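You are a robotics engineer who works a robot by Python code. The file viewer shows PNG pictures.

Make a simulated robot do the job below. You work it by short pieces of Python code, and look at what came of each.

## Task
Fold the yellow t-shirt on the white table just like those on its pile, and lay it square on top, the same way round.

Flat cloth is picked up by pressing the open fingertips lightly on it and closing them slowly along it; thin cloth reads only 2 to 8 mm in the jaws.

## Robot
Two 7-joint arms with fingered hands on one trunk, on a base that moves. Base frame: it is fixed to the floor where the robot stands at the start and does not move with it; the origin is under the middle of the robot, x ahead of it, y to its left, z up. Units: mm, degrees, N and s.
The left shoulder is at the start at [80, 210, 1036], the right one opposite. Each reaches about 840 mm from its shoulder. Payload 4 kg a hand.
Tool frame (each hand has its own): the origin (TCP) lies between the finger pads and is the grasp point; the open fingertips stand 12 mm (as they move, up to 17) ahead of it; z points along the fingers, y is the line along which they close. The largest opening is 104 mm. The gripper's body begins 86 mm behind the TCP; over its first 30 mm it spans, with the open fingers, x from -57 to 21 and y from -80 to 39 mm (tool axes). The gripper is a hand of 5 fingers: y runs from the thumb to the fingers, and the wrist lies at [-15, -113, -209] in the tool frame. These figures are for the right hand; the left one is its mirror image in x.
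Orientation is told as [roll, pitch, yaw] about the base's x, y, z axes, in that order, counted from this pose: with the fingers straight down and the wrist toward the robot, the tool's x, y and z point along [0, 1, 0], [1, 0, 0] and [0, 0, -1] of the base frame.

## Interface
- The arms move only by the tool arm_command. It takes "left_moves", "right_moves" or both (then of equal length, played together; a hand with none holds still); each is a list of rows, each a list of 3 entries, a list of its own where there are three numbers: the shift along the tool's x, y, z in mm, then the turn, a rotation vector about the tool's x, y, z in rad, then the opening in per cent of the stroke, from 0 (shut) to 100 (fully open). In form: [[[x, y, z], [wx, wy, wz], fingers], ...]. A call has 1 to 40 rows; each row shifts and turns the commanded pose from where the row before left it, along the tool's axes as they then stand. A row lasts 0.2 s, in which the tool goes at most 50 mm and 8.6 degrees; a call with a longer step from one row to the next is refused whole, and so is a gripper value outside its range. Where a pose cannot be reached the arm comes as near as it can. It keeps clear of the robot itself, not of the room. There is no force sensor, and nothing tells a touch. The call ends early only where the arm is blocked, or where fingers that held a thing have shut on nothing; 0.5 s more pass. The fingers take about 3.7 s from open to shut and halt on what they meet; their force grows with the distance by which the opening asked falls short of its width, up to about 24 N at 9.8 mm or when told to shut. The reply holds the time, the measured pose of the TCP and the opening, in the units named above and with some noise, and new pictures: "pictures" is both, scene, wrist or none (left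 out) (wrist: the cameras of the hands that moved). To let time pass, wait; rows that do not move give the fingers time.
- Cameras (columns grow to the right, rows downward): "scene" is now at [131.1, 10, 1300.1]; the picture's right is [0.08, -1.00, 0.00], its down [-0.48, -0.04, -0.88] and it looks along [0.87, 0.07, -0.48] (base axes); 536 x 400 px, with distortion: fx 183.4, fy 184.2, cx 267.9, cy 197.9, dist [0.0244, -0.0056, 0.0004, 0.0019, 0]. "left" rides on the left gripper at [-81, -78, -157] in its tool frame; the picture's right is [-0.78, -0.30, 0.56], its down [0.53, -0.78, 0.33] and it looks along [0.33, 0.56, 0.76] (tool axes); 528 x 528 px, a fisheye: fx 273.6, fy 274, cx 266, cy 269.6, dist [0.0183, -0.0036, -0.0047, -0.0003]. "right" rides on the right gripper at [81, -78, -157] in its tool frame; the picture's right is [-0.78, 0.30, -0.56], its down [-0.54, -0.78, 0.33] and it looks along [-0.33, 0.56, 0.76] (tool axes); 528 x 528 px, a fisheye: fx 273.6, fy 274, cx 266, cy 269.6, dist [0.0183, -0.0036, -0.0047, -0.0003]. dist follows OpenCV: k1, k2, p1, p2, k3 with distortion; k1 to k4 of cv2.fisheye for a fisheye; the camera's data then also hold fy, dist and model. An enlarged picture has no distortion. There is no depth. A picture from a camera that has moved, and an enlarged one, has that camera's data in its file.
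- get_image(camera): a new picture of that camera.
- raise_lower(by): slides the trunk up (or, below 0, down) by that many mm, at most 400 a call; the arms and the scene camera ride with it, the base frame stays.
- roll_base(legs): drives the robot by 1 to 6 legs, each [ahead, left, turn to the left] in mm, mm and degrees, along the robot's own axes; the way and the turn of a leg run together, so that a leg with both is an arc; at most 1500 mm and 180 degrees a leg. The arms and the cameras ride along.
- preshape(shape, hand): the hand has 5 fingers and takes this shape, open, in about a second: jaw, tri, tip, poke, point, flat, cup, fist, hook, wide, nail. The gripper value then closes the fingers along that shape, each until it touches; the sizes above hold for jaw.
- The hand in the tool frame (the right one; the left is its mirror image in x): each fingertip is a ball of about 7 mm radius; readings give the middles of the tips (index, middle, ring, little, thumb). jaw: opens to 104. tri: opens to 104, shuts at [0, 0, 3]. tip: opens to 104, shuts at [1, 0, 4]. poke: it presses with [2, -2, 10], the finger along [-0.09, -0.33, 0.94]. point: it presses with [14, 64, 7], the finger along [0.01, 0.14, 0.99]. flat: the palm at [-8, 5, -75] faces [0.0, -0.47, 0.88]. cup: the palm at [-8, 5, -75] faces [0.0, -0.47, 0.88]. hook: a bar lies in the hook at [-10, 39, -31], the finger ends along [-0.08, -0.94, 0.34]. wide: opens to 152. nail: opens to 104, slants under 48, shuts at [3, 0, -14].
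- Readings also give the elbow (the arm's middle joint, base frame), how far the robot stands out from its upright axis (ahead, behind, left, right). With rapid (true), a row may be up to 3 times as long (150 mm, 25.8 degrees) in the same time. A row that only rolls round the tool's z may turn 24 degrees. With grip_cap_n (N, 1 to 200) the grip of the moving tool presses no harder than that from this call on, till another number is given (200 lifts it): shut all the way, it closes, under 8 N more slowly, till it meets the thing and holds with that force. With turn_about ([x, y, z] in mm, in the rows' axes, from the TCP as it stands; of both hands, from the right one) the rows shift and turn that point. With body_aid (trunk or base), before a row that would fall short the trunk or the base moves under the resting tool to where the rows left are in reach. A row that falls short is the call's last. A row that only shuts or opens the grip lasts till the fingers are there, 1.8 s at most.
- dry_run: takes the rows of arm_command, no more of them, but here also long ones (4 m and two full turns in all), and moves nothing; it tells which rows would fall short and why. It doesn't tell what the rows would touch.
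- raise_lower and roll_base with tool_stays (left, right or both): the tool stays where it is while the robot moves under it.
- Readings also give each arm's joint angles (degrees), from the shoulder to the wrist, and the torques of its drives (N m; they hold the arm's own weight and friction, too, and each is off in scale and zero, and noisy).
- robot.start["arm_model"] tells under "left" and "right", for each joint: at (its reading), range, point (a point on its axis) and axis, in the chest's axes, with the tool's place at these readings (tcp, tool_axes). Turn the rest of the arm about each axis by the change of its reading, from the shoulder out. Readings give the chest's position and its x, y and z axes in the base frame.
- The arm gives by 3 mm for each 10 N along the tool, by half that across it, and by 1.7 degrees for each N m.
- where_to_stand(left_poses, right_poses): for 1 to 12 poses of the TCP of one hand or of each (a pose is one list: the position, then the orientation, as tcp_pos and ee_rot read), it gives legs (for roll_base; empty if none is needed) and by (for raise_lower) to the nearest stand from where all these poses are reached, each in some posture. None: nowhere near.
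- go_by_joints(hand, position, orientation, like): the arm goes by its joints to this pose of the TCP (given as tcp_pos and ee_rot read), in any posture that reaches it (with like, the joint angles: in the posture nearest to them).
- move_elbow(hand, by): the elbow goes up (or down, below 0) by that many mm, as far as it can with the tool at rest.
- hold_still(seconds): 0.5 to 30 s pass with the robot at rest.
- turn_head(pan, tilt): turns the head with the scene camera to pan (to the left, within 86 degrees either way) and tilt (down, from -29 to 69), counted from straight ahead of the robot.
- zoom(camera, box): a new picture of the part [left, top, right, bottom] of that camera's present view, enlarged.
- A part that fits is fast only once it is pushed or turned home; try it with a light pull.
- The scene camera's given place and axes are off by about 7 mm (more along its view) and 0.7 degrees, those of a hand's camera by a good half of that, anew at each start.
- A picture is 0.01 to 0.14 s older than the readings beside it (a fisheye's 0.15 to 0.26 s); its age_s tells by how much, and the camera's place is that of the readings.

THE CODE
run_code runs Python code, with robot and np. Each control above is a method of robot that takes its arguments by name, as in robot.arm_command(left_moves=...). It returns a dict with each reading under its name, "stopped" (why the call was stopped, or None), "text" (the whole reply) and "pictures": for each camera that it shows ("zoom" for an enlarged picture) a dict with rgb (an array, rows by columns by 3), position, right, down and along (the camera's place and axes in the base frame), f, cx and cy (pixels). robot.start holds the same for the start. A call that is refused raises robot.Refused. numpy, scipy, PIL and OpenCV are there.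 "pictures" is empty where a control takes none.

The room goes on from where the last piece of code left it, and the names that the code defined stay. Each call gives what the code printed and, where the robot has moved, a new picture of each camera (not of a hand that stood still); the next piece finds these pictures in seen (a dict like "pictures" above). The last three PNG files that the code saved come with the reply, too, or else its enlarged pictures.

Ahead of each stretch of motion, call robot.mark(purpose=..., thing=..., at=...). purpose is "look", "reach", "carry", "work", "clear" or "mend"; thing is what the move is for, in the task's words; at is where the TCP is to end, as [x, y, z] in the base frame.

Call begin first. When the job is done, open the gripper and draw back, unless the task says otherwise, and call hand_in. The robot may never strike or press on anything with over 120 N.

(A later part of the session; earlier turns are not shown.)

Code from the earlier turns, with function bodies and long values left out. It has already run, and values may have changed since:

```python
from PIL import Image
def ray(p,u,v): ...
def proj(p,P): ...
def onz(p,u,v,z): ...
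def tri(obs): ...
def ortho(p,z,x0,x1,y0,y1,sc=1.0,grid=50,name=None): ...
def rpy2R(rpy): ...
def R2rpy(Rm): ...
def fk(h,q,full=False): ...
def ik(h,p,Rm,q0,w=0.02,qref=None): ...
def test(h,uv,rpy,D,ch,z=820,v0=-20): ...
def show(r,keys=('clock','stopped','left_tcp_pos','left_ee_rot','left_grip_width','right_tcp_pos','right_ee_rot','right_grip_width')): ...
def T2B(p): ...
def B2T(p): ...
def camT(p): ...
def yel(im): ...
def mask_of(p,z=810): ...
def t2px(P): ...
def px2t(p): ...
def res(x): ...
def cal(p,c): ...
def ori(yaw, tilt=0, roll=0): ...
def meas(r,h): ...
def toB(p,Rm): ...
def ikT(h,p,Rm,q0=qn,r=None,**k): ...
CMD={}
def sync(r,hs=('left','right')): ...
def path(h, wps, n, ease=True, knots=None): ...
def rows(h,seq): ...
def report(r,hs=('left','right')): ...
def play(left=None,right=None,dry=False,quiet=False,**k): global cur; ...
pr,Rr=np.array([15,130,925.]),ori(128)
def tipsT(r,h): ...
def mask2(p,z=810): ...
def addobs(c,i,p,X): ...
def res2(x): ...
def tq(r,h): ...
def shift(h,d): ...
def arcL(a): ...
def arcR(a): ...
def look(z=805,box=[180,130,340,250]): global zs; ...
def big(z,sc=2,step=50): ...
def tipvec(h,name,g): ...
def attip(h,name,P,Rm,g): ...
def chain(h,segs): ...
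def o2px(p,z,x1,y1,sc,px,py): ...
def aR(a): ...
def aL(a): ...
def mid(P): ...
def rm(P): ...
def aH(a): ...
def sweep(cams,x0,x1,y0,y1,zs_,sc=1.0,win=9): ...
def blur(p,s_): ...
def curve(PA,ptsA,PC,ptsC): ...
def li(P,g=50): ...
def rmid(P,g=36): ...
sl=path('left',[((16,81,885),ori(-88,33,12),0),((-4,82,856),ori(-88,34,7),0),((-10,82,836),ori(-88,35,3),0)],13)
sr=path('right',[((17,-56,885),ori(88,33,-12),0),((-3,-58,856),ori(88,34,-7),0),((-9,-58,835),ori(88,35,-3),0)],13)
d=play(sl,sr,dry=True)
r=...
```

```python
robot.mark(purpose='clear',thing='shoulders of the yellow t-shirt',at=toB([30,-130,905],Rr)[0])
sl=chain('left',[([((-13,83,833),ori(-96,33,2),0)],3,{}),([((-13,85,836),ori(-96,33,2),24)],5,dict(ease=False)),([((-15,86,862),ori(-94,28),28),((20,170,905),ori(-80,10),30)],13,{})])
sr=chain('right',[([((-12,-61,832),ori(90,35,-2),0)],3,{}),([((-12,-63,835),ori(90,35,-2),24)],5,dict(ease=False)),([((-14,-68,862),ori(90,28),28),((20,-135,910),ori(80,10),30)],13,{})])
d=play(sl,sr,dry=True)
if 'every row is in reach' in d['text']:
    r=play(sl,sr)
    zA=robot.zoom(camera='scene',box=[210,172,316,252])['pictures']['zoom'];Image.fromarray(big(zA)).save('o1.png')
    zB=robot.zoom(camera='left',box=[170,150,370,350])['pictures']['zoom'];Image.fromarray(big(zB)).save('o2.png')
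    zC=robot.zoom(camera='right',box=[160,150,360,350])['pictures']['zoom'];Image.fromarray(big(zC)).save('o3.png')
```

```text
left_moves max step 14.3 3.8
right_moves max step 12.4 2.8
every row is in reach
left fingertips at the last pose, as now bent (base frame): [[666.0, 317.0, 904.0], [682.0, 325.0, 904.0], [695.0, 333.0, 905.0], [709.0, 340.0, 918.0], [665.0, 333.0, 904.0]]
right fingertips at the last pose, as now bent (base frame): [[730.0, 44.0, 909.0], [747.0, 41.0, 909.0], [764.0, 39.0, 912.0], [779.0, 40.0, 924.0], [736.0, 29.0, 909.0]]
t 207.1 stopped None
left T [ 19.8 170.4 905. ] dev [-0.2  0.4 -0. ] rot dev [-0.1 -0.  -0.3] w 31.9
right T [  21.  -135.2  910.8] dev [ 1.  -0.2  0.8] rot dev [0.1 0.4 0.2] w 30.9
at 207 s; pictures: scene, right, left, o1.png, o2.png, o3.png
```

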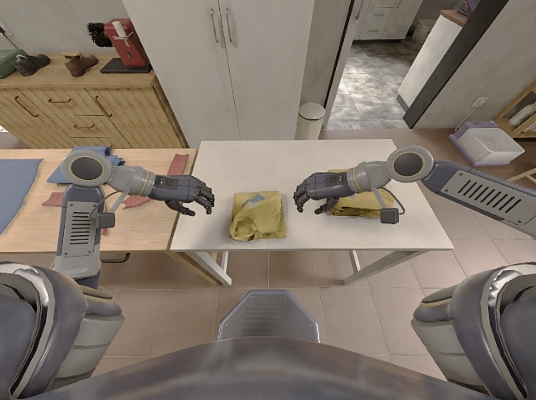

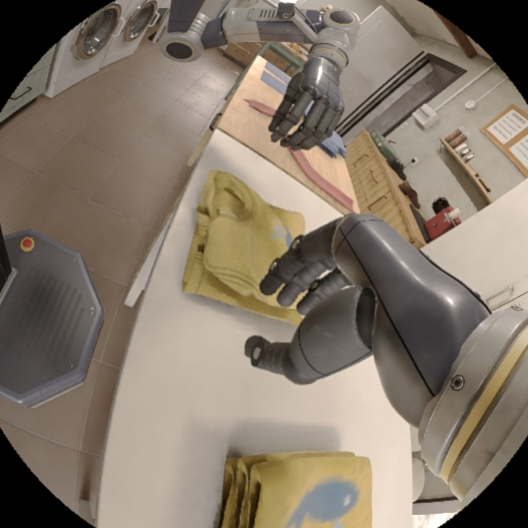

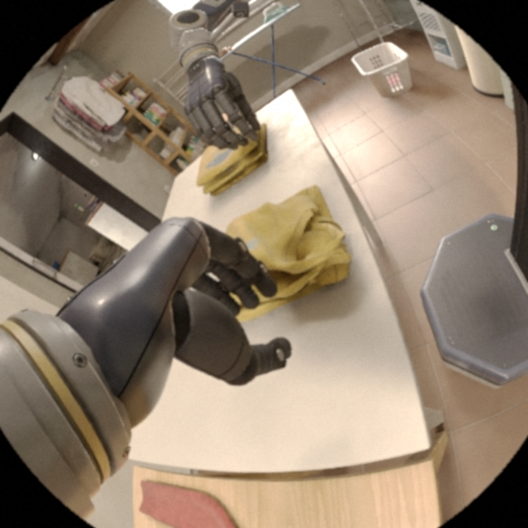

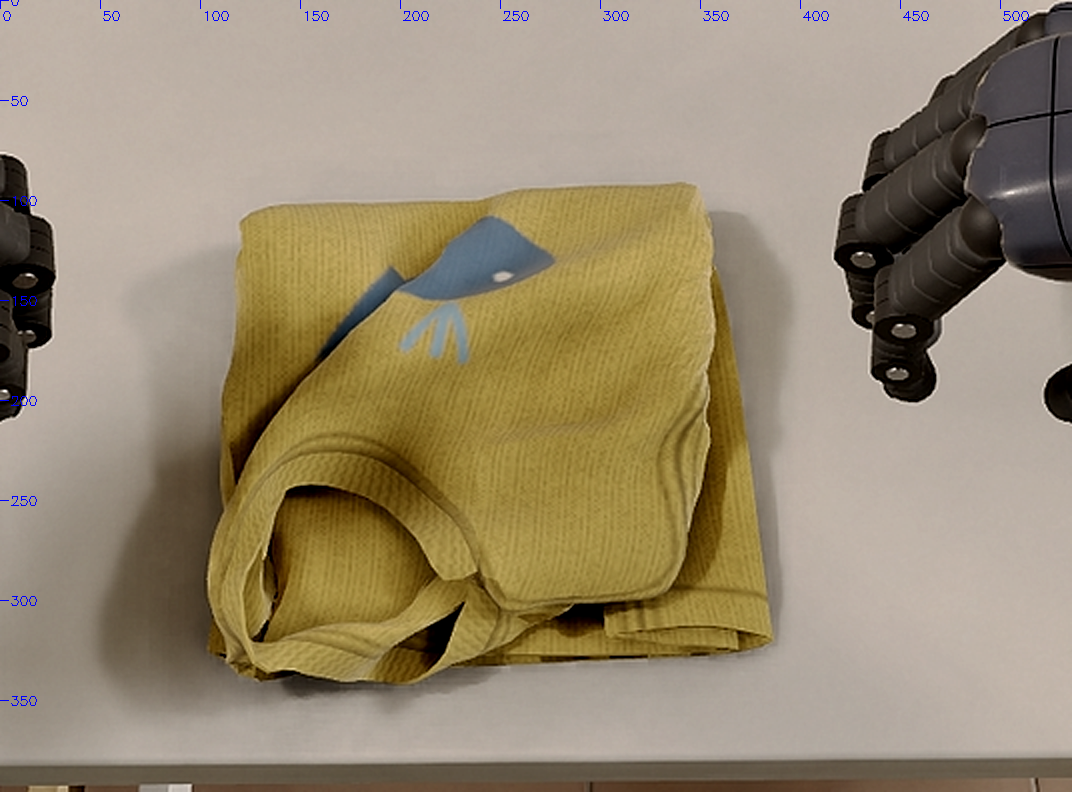

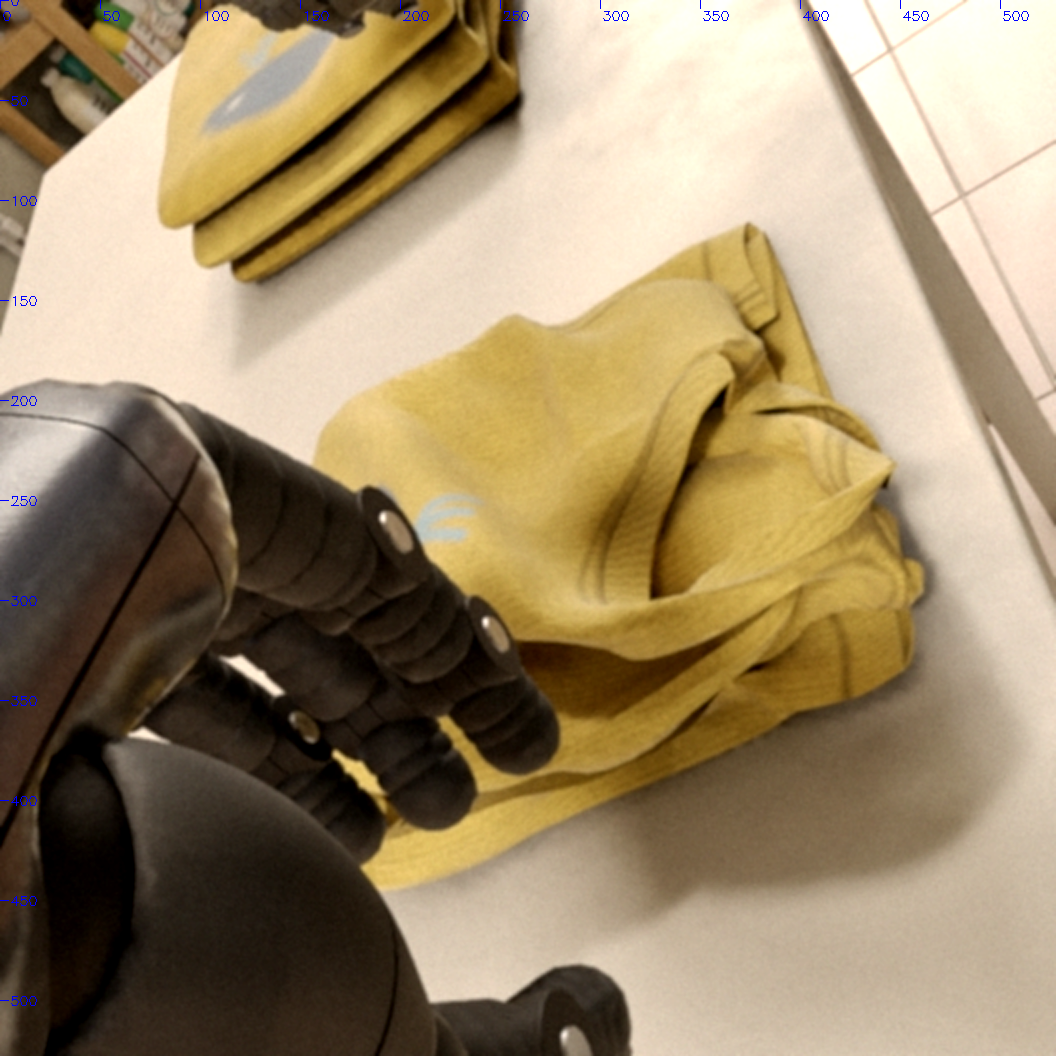

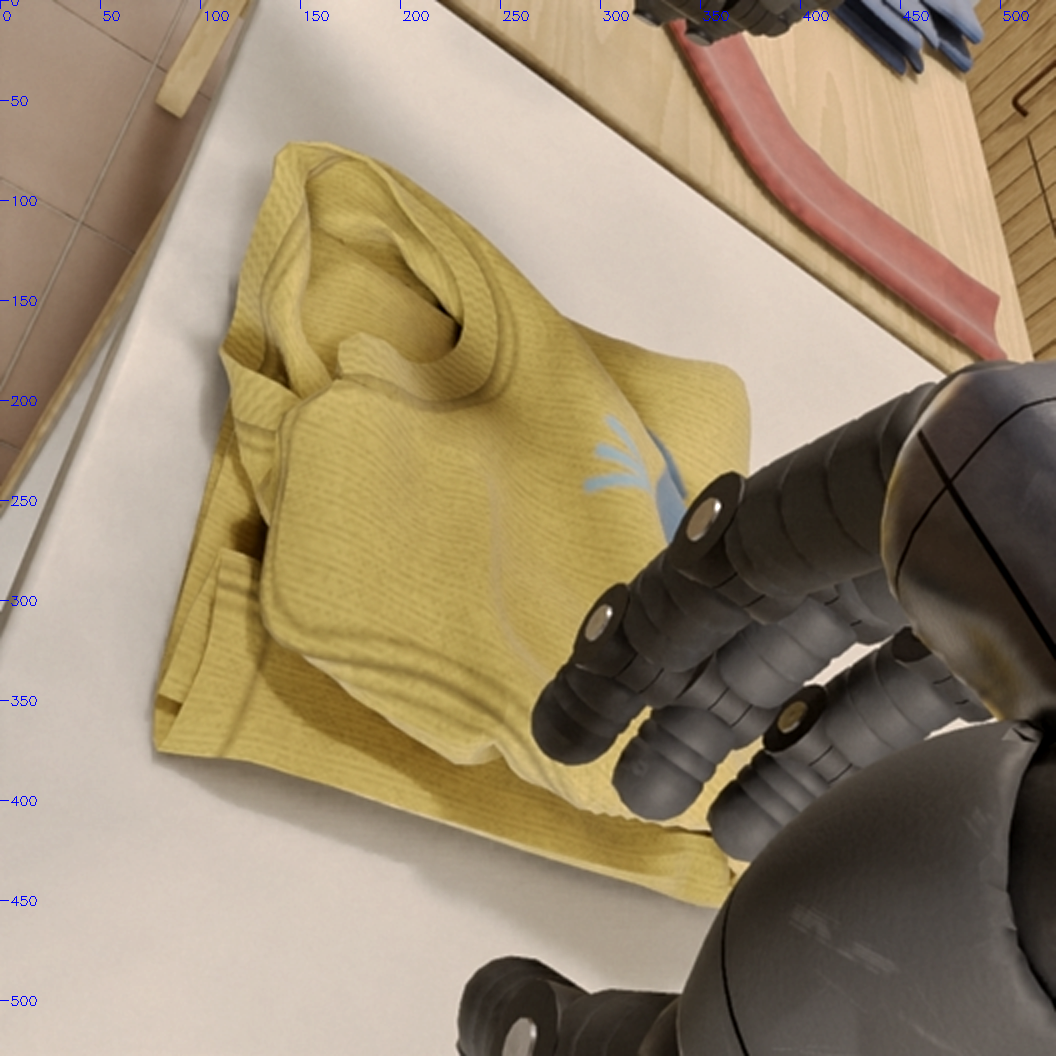

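```python
A_,B_,C_=cal(zA,'scene'),cal(zB,'left'),cal(zC,'right')
for n,a,b,c in [('R neck tip',(221,290),(362,196),(171,168)),('R band/seam',(242,291),(363,176),(167,188)),('R seam junction',(330,292),None,(138,312)),('L neck',(127,333),(446,231),(143,73)),('front band inner',(142,245),(326,297),(231,163)),('spout',(226,154),(208,265),(322,238)),('back fold',(211,340),None,(111,175)),('hem R',(386,322),(374,113),(78,375)),('hem L',(104,324),(455,330),None),('fold R',(346,93),(160,215),None),('fold L',(125,106),None,(372,195)),('R edge kink',(353,232),(256,158),(232,381)),('print left',(160,180),None,None)]:
    ob=[(P,*q) for P,q in((A_,a),(B_,b),(C_,c)) if q]
    if len(ob)>1:print(n,tri(ob))
Image.fromarray(ortho(A_,835,-60,200,-110,130,3.5,25)).save('o1.png')
zC2=robot.zoom(camera='right',box=[190,168,275,253])['pictures']['zoom'];Image.fromarray(big(zC2)).save('o2.png')
zB2=robot.zoom(camera='left',box=[270,205,355,290])['pictures']['zoom'];Image.fromarray(big(zB2)).save('o3.png')
```

```text
R neck tip (array([ -7.6,  25.7, 839.2]), [1.9, 1.7, 1.1])
R band/seam (array([ -8.4,  12.4, 838.4]), [1.2, 0.6, 1.5])
R seam junction (array([  1.9, -42.7, 812.3]), [0.8, 0.8])
L neck (array([-37.6,  76.7, 844.4]), [1.0, 1.1, 1.4])
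front band inner (array([ 26. ,  71.4, 831.5]), [4.9, 3.2, 3.9])
spout (array([ 80.6,  25.6, 850.1]), [1.5, 1.0, 1.2])
back fold (array([-29.3,  31.7, 811.2]), [0.8, 0.8])
hem R (array([-13.2, -78.3, 800.3]), [1.2, 0.4, 0.8])
hem L (array([-21. ,  98.9, 811.4]), [1.2, 1.2])
fold R (array([133.5, -56.7, 838.4]), [3.4, 3.4])
fold L (array([121.4,  94. , 847.2]), [0.4, 0.4])
R edge kink (array([ 49.4, -62. , 823.8]), [11.1, 9.6, 3.3])
at 207 s; pictures: o1.png, o2.png, o3.png
```

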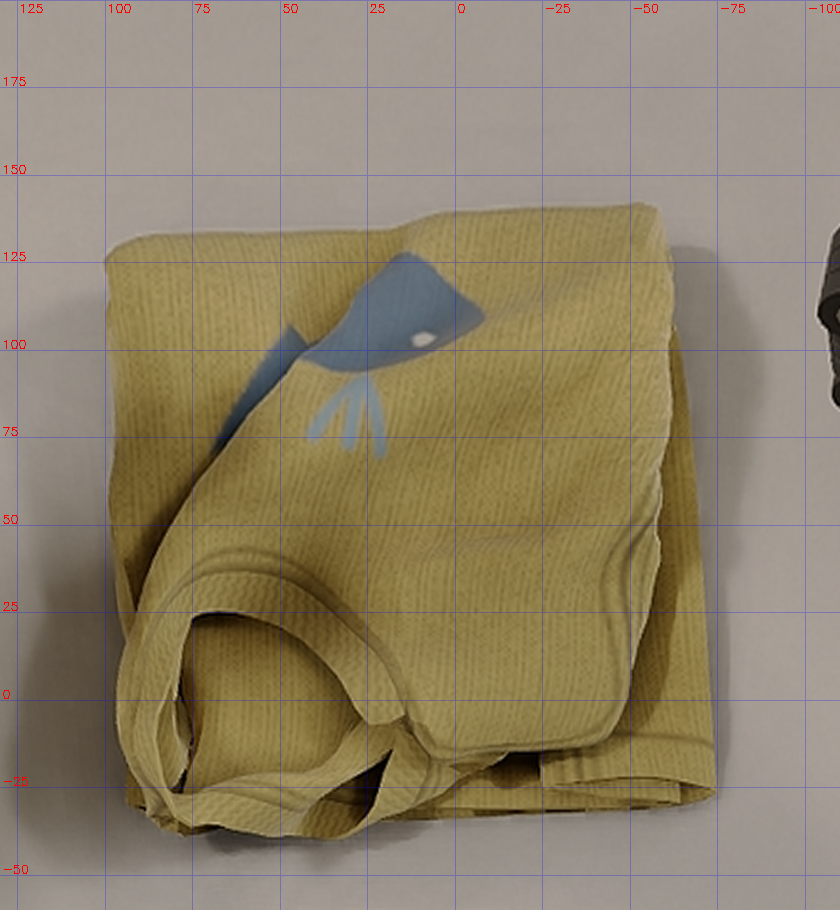

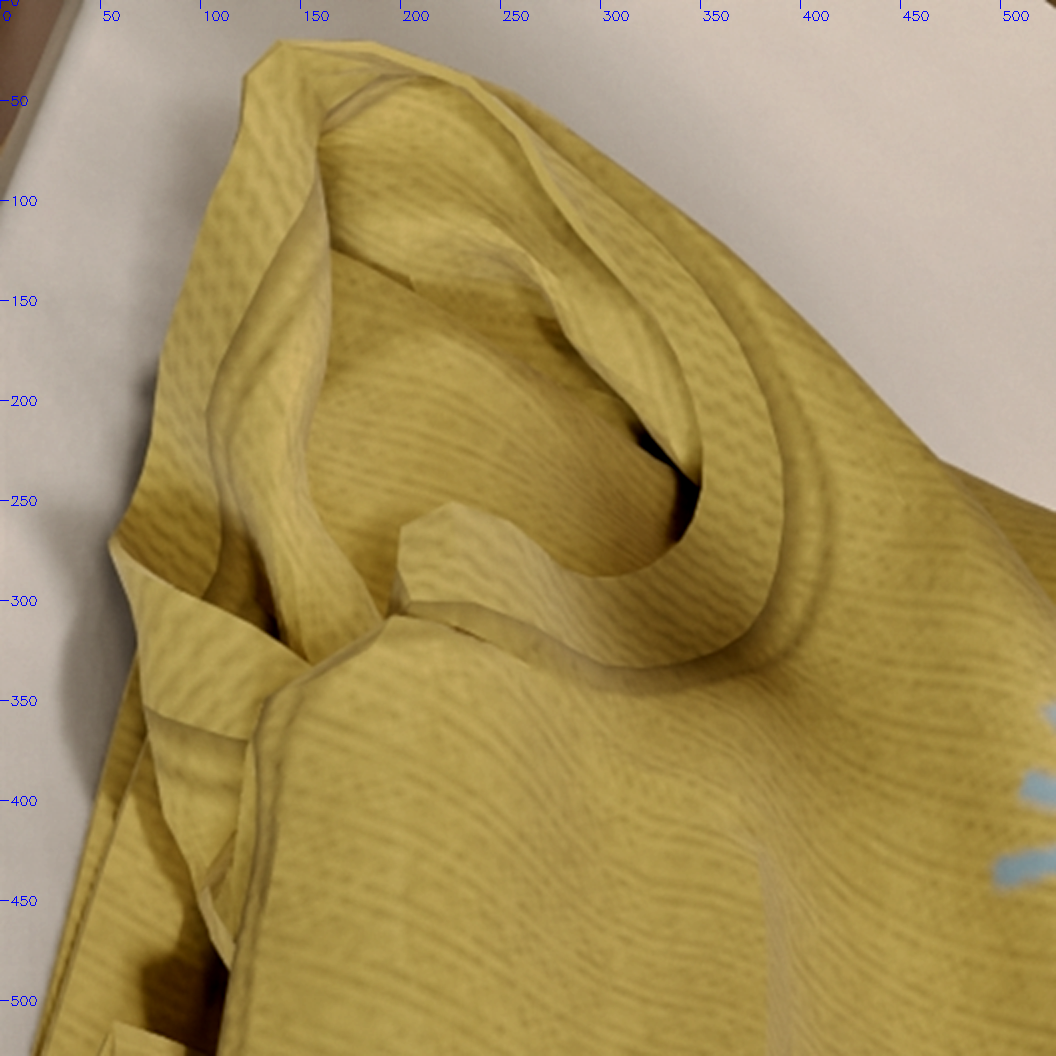

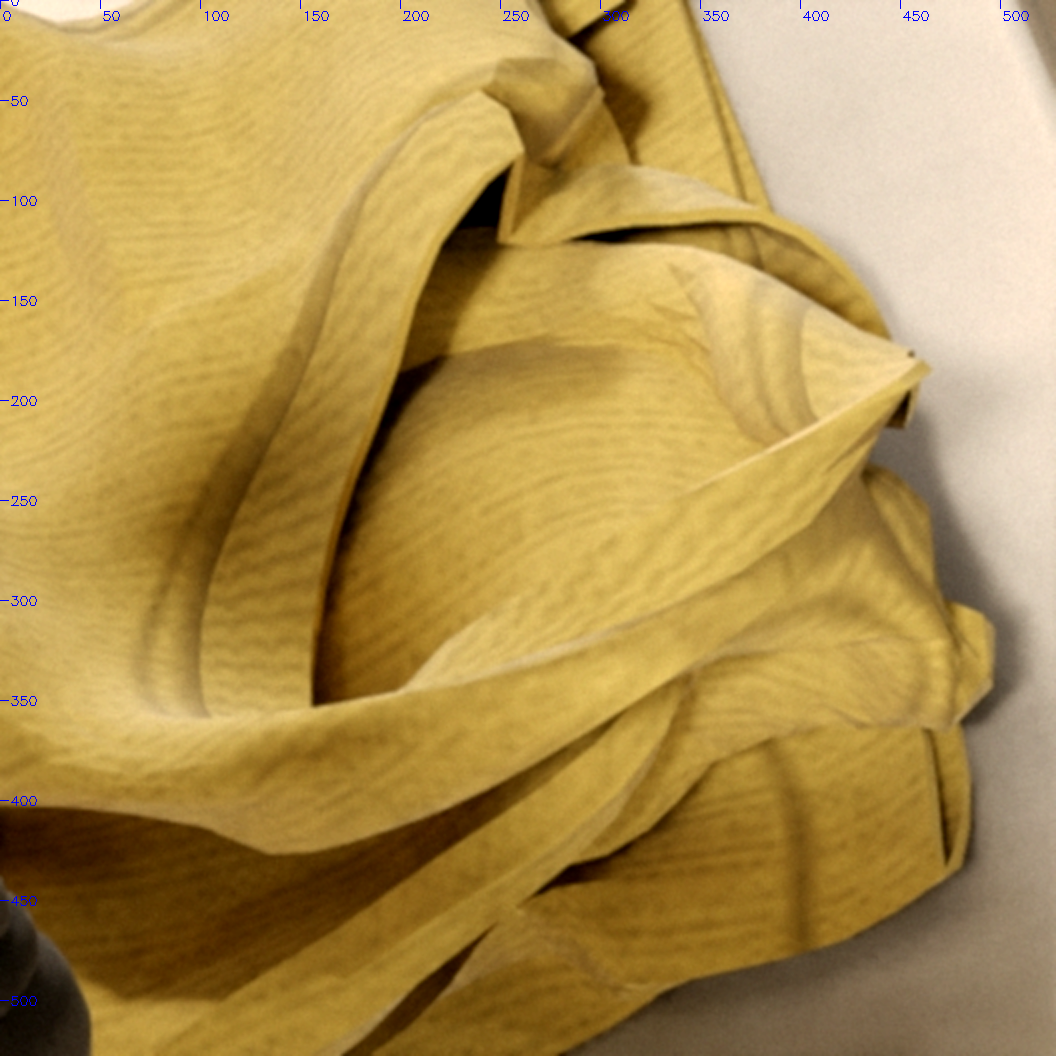

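```python
robot.mark(purpose='mend',thing='ridge in the chest of the folded yellow t-shirt',at=toB([25,-70,830],Rr)[0])
Rp=ori(-90,22);Rd=ori(78,-8)
def rm(P,g=45): return attip('right','middle',P,Rd,g)
sl=path('left',[attip('left','thumb',(80,96,868),Rp,6),attip('left','thumb',(84,88,836),Rp,6),attip('left','thumb',(84,88,815),Rp,6)],18)
sr=path('right',[rm((45,-20,880)),rm((48,14,858)),rm((48,14,823))],18)
d=play(sl,sr,dry=True)
if 'every row is in reach' in d['text']:
    r=play(sl,sr);print(tipsT(r,'left').round(1),tipsT(r,'right').round(1))
    zA=robot.zoom(camera='scene',box=[210,172,316,252])['pictures']['zoom'];Image.fromarray(big(zA)).save('o1.png')
```

```text
left_moves max step 11.8 1.7
right_moves max step 14.3 2.4
every row is in reach
left fingertips at the last pose, as now bent (base frame): [[749.0, 234.0, 826.0], [766.0, 238.0, 826.0], [782.0, 242.0, 830.0], [796.0, 248.0, 842.0], [746.0, 276.0, 810.0]]
right fingertips at the last pose, as now bent (base frame): [[713.0, 175.0, 826.0], [730.0, 176.0, 825.0], [747.0, 177.0, 829.0], [762.0, 180.0, 841.0], [720.0, 130.0, 833.0]]
t 211.3 stopped None
left T [ 83.8  80.1 821.6] dev [-0.2  0.5  0.3] rot dev [-0.1 -0.1  0. ] w 5.0
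right T [ 30.7 -12.8 832.3] dev [-0.4 -0.2  1.1] rot dev [0.1 0.2 0.1] w 46.0
[[ 79.1  71.8 821.8]
 [ 94.6  70.5 822.6]
 [111.1  76.2 823.4]
 [127.1  78.3 835.7]
 [ 84.5  84.5 817.3]] [[ 30.2  16.3 823.6]
 [ 47.4  14.6 824.4]
 [ 64.   11.8 827. ]
 [ 78.5  12.4 839.2]
 [ 24.7 -43.7 833.6]]
at 212 s; pictures: scene, right, left, o1.png
```

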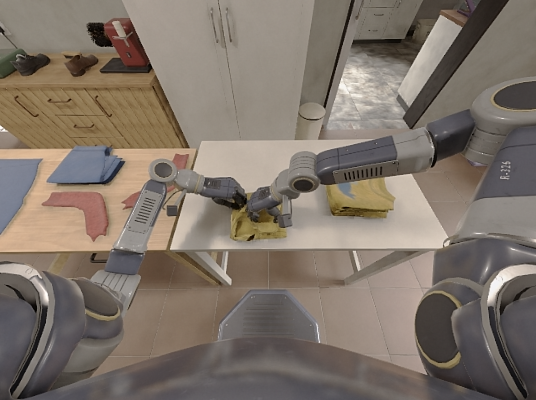

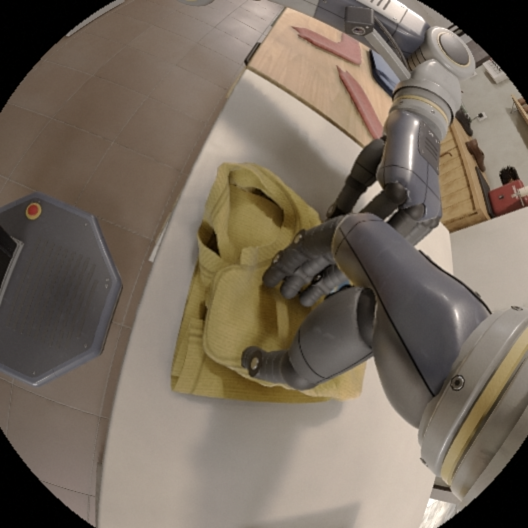

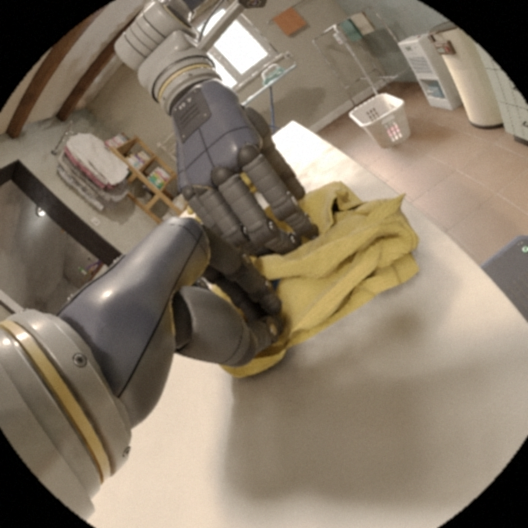

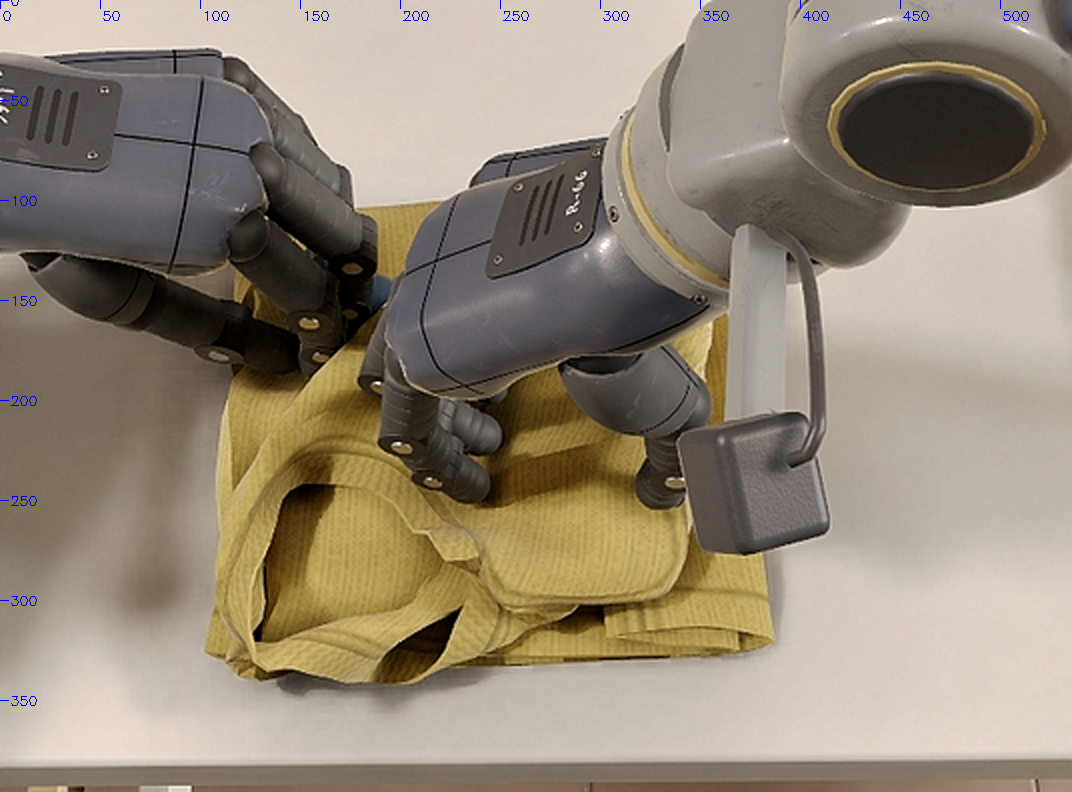

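```python
sl=chain('left',[([(CMD['left'][0]-[0,0,6],None,None)],3,{})]);sl+=[sl[-1]]*8
sr=chain('right',[([rm((48,13,820))],3,{}),([rm((41,-12,820))],8,{})])
r=play(sl,sr);print(tipsT(r,'left').round(1),tipsT(r,'right').round(1))
zA=robot.zoom(camera='scene',box=[210,172,316,252])['pictures']['zoom'];Image.fromarray(big(zA)).save('o1.png')
zC=robot.zoom(camera='right',box=[150,140,420,410])['pictures']['zoom'];Image.fromarray(zC['rgb']).save('o2.png')
```

```text
t 214.3 stopped None
left T [ 83.4  81.  817.5] dev [-0.6  1.4  2.2] rot dev [-0.2 -0.3  0.1] w 5.0
right T [ 24.  -38.5 829.5] dev [-0.1  0.1  1.3] rot dev [0.1 0.2 0.2] w 46.0
[[ 78.9  71.2 817.5]
 [ 94.4  71.1 817.2]
 [110.7  77.1 819.3]
 [126.6  79.3 831.7]
 [ 84.1  85.4 813.2]] [[ 23.4  -9.4 820.8]
 [ 40.6 -11.1 821.6]
 [ 57.2 -13.9 824.2]
 [ 71.7 -13.3 836.4]
 [ 18.  -69.5 830.8]]
at 214 s; pictures: scene, right, left, o1.png, o2.png
```

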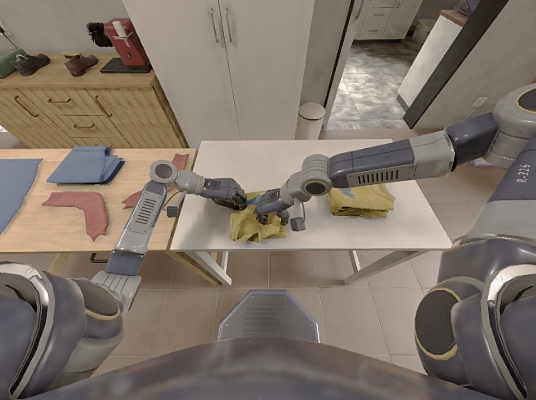

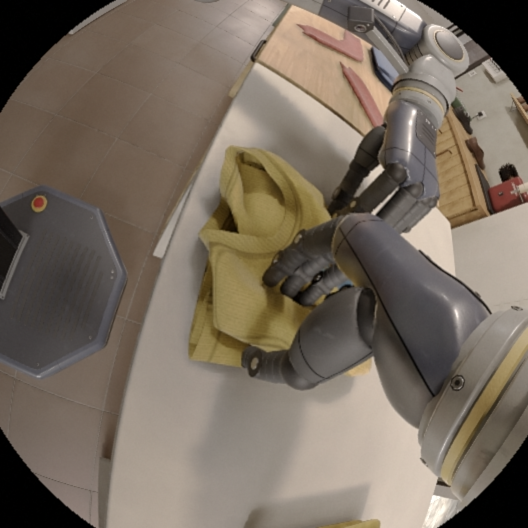

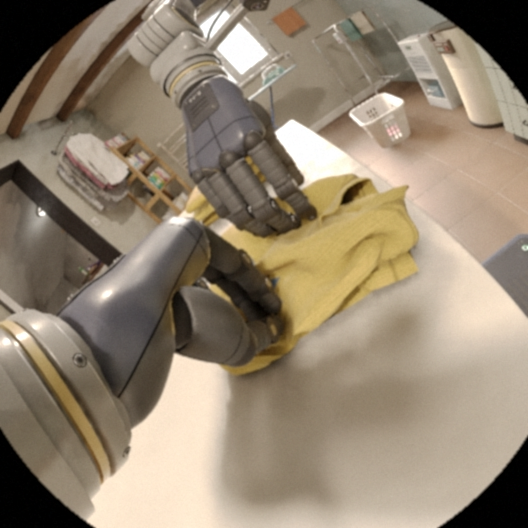

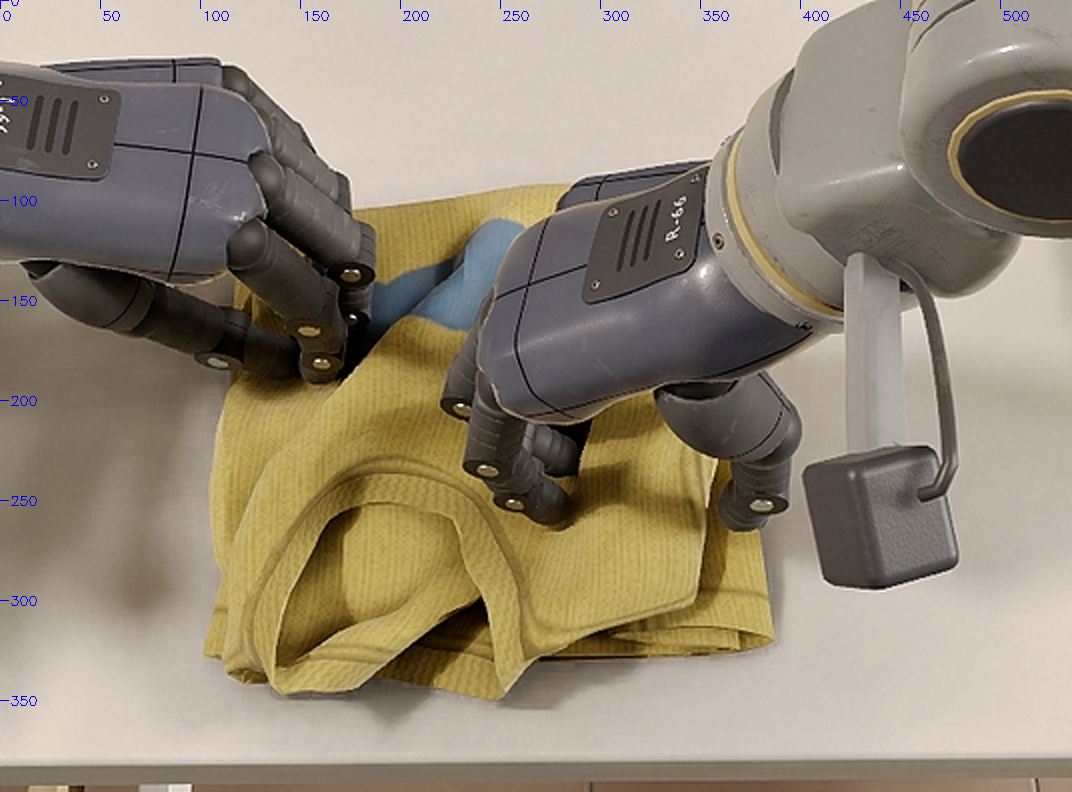

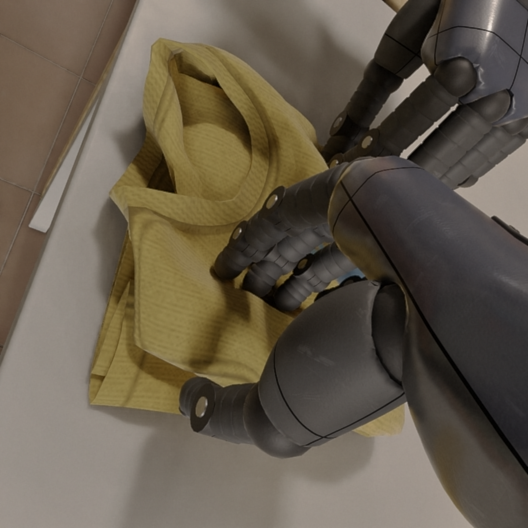

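```python
r=play(right=path('right',[rm((40,-41,819))],8));print(tipsT(r,'right').round(1))
zA=robot.zoom(camera='scene',box=[210,172,316,252])['pictures']['zoom'];Image.fromarray(big(zA)).save('o1.png')
zC=robot.zoom(camera='right',box=[150,110,420,380])['pictures']['zoom'];Image.fromarray(zC['rgb']).save('o2.png')
Image.fromarray(ortho(cal(zA,'scene'),825,-60,200,-110,130,3.5,25)).save('o3.png')
```

```text
t 216.3 stopped None
right T [ 22.7 -67.6 828.9] dev [-0.4  0.   1.7] rot dev [0.2 0.2 0.1] w 46.2
[[ 22.2 -38.4 820.3]
 [ 39.4 -40.2 821.1]
 [ 56.3 -42.5 824.8]
 [ 70.4 -42.4 835.8]
 [ 16.7 -98.5 830.2]]
at 216 s; pictures: scene, right, o1.png, o2.png, o3.png
```

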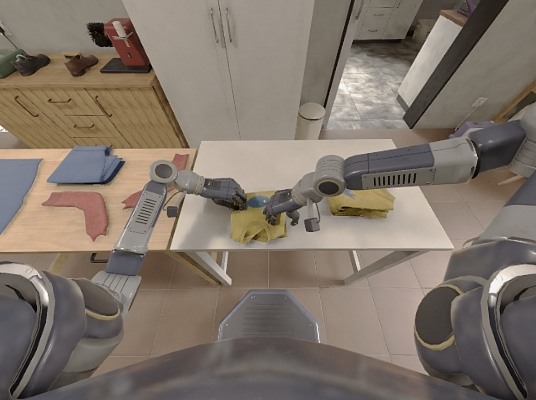

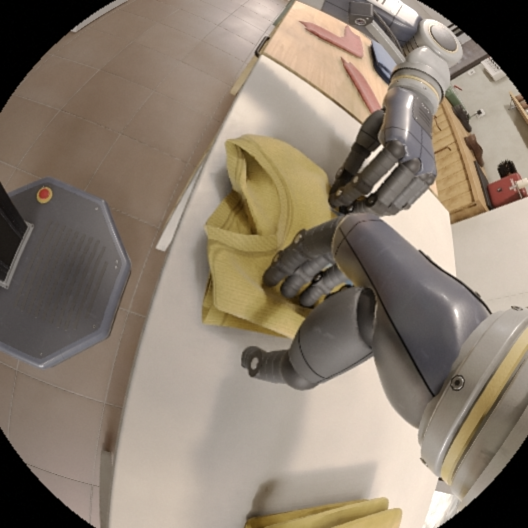

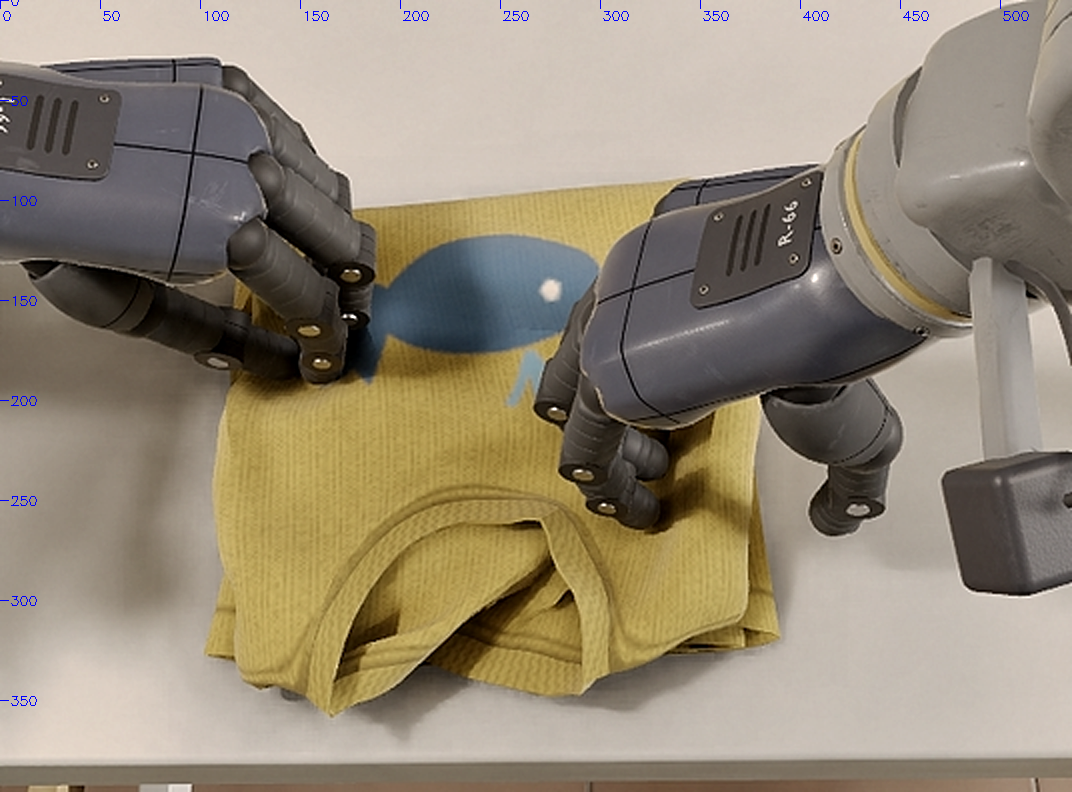

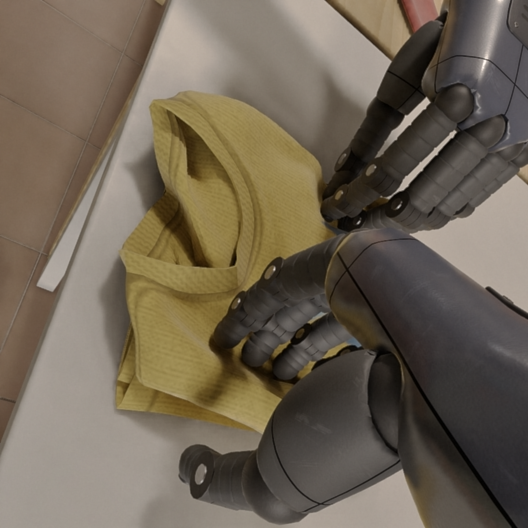

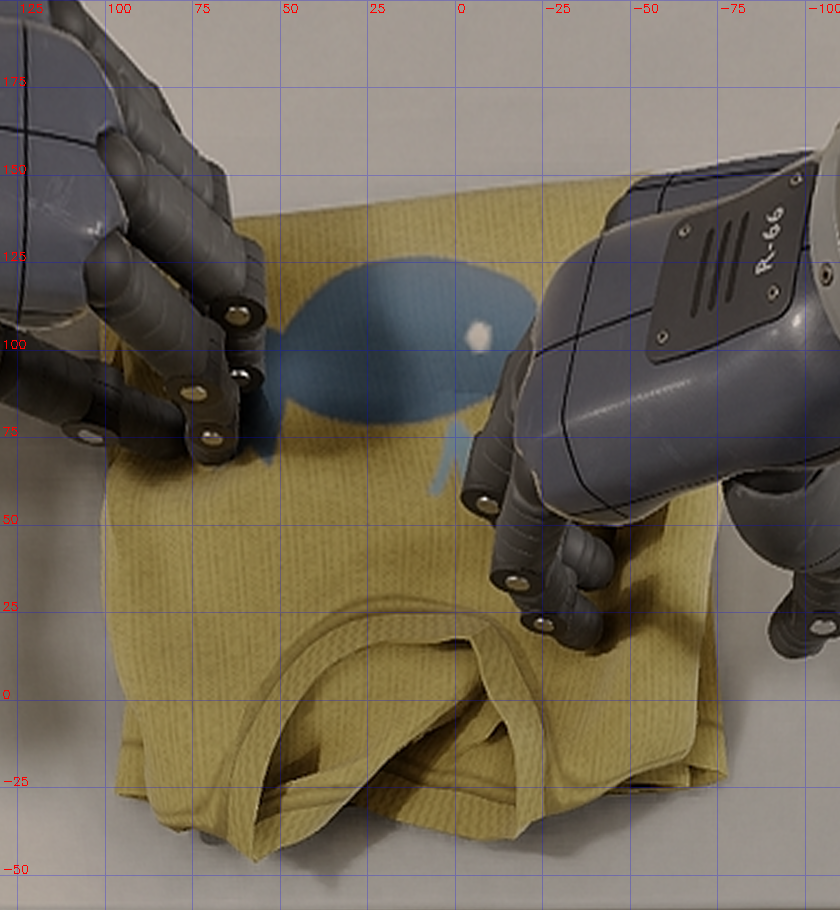

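```python
robot.mark(purpose='clear',thing='folded yellow t-shirt',at=toB([70,-110,910],Rr)[0])
sl=path('left',[(CMD['left'][0]+[0,4,40],None,8),((110,185,895),ori(-85,10),30)],12)
sr=path('right',[(CMD['right'][0]+[0,-3,40],None,45),((110,-125,915),ori(70,0),45)],12)
r=play(sl,sr)
zA=robot.zoom(camera='scene',box=[210,172,316,252])['pictures']['zoom'];Image.fromarray(big(zA)).save('o1.png')
zB=robot.zoom(camera='left',box=[225,140,425,340])['pictures']['zoom'];Image.fromarray(big(zB)).save('o2.png')
zC=robot.zoom(camera='right',box=[95,150,315,370])['pictures']['zoom'];Image.fromarray(big(zC)).save('o3.png')
```

```text
t 220.0 stopped None
left T [109.8 184.7 894.9] dev [-0.2 -0.3 -0.1] rot dev [-0.1  0.1 -0.1] w 31.1
right T [ 110.9 -125.4  915.1] dev [ 0.9 -0.4  0.1] rot dev [0.2 0.5 0.2] w 46.2
at 220 s; pictures: scene, right, left, o1.png, o2.png, o3.png
```

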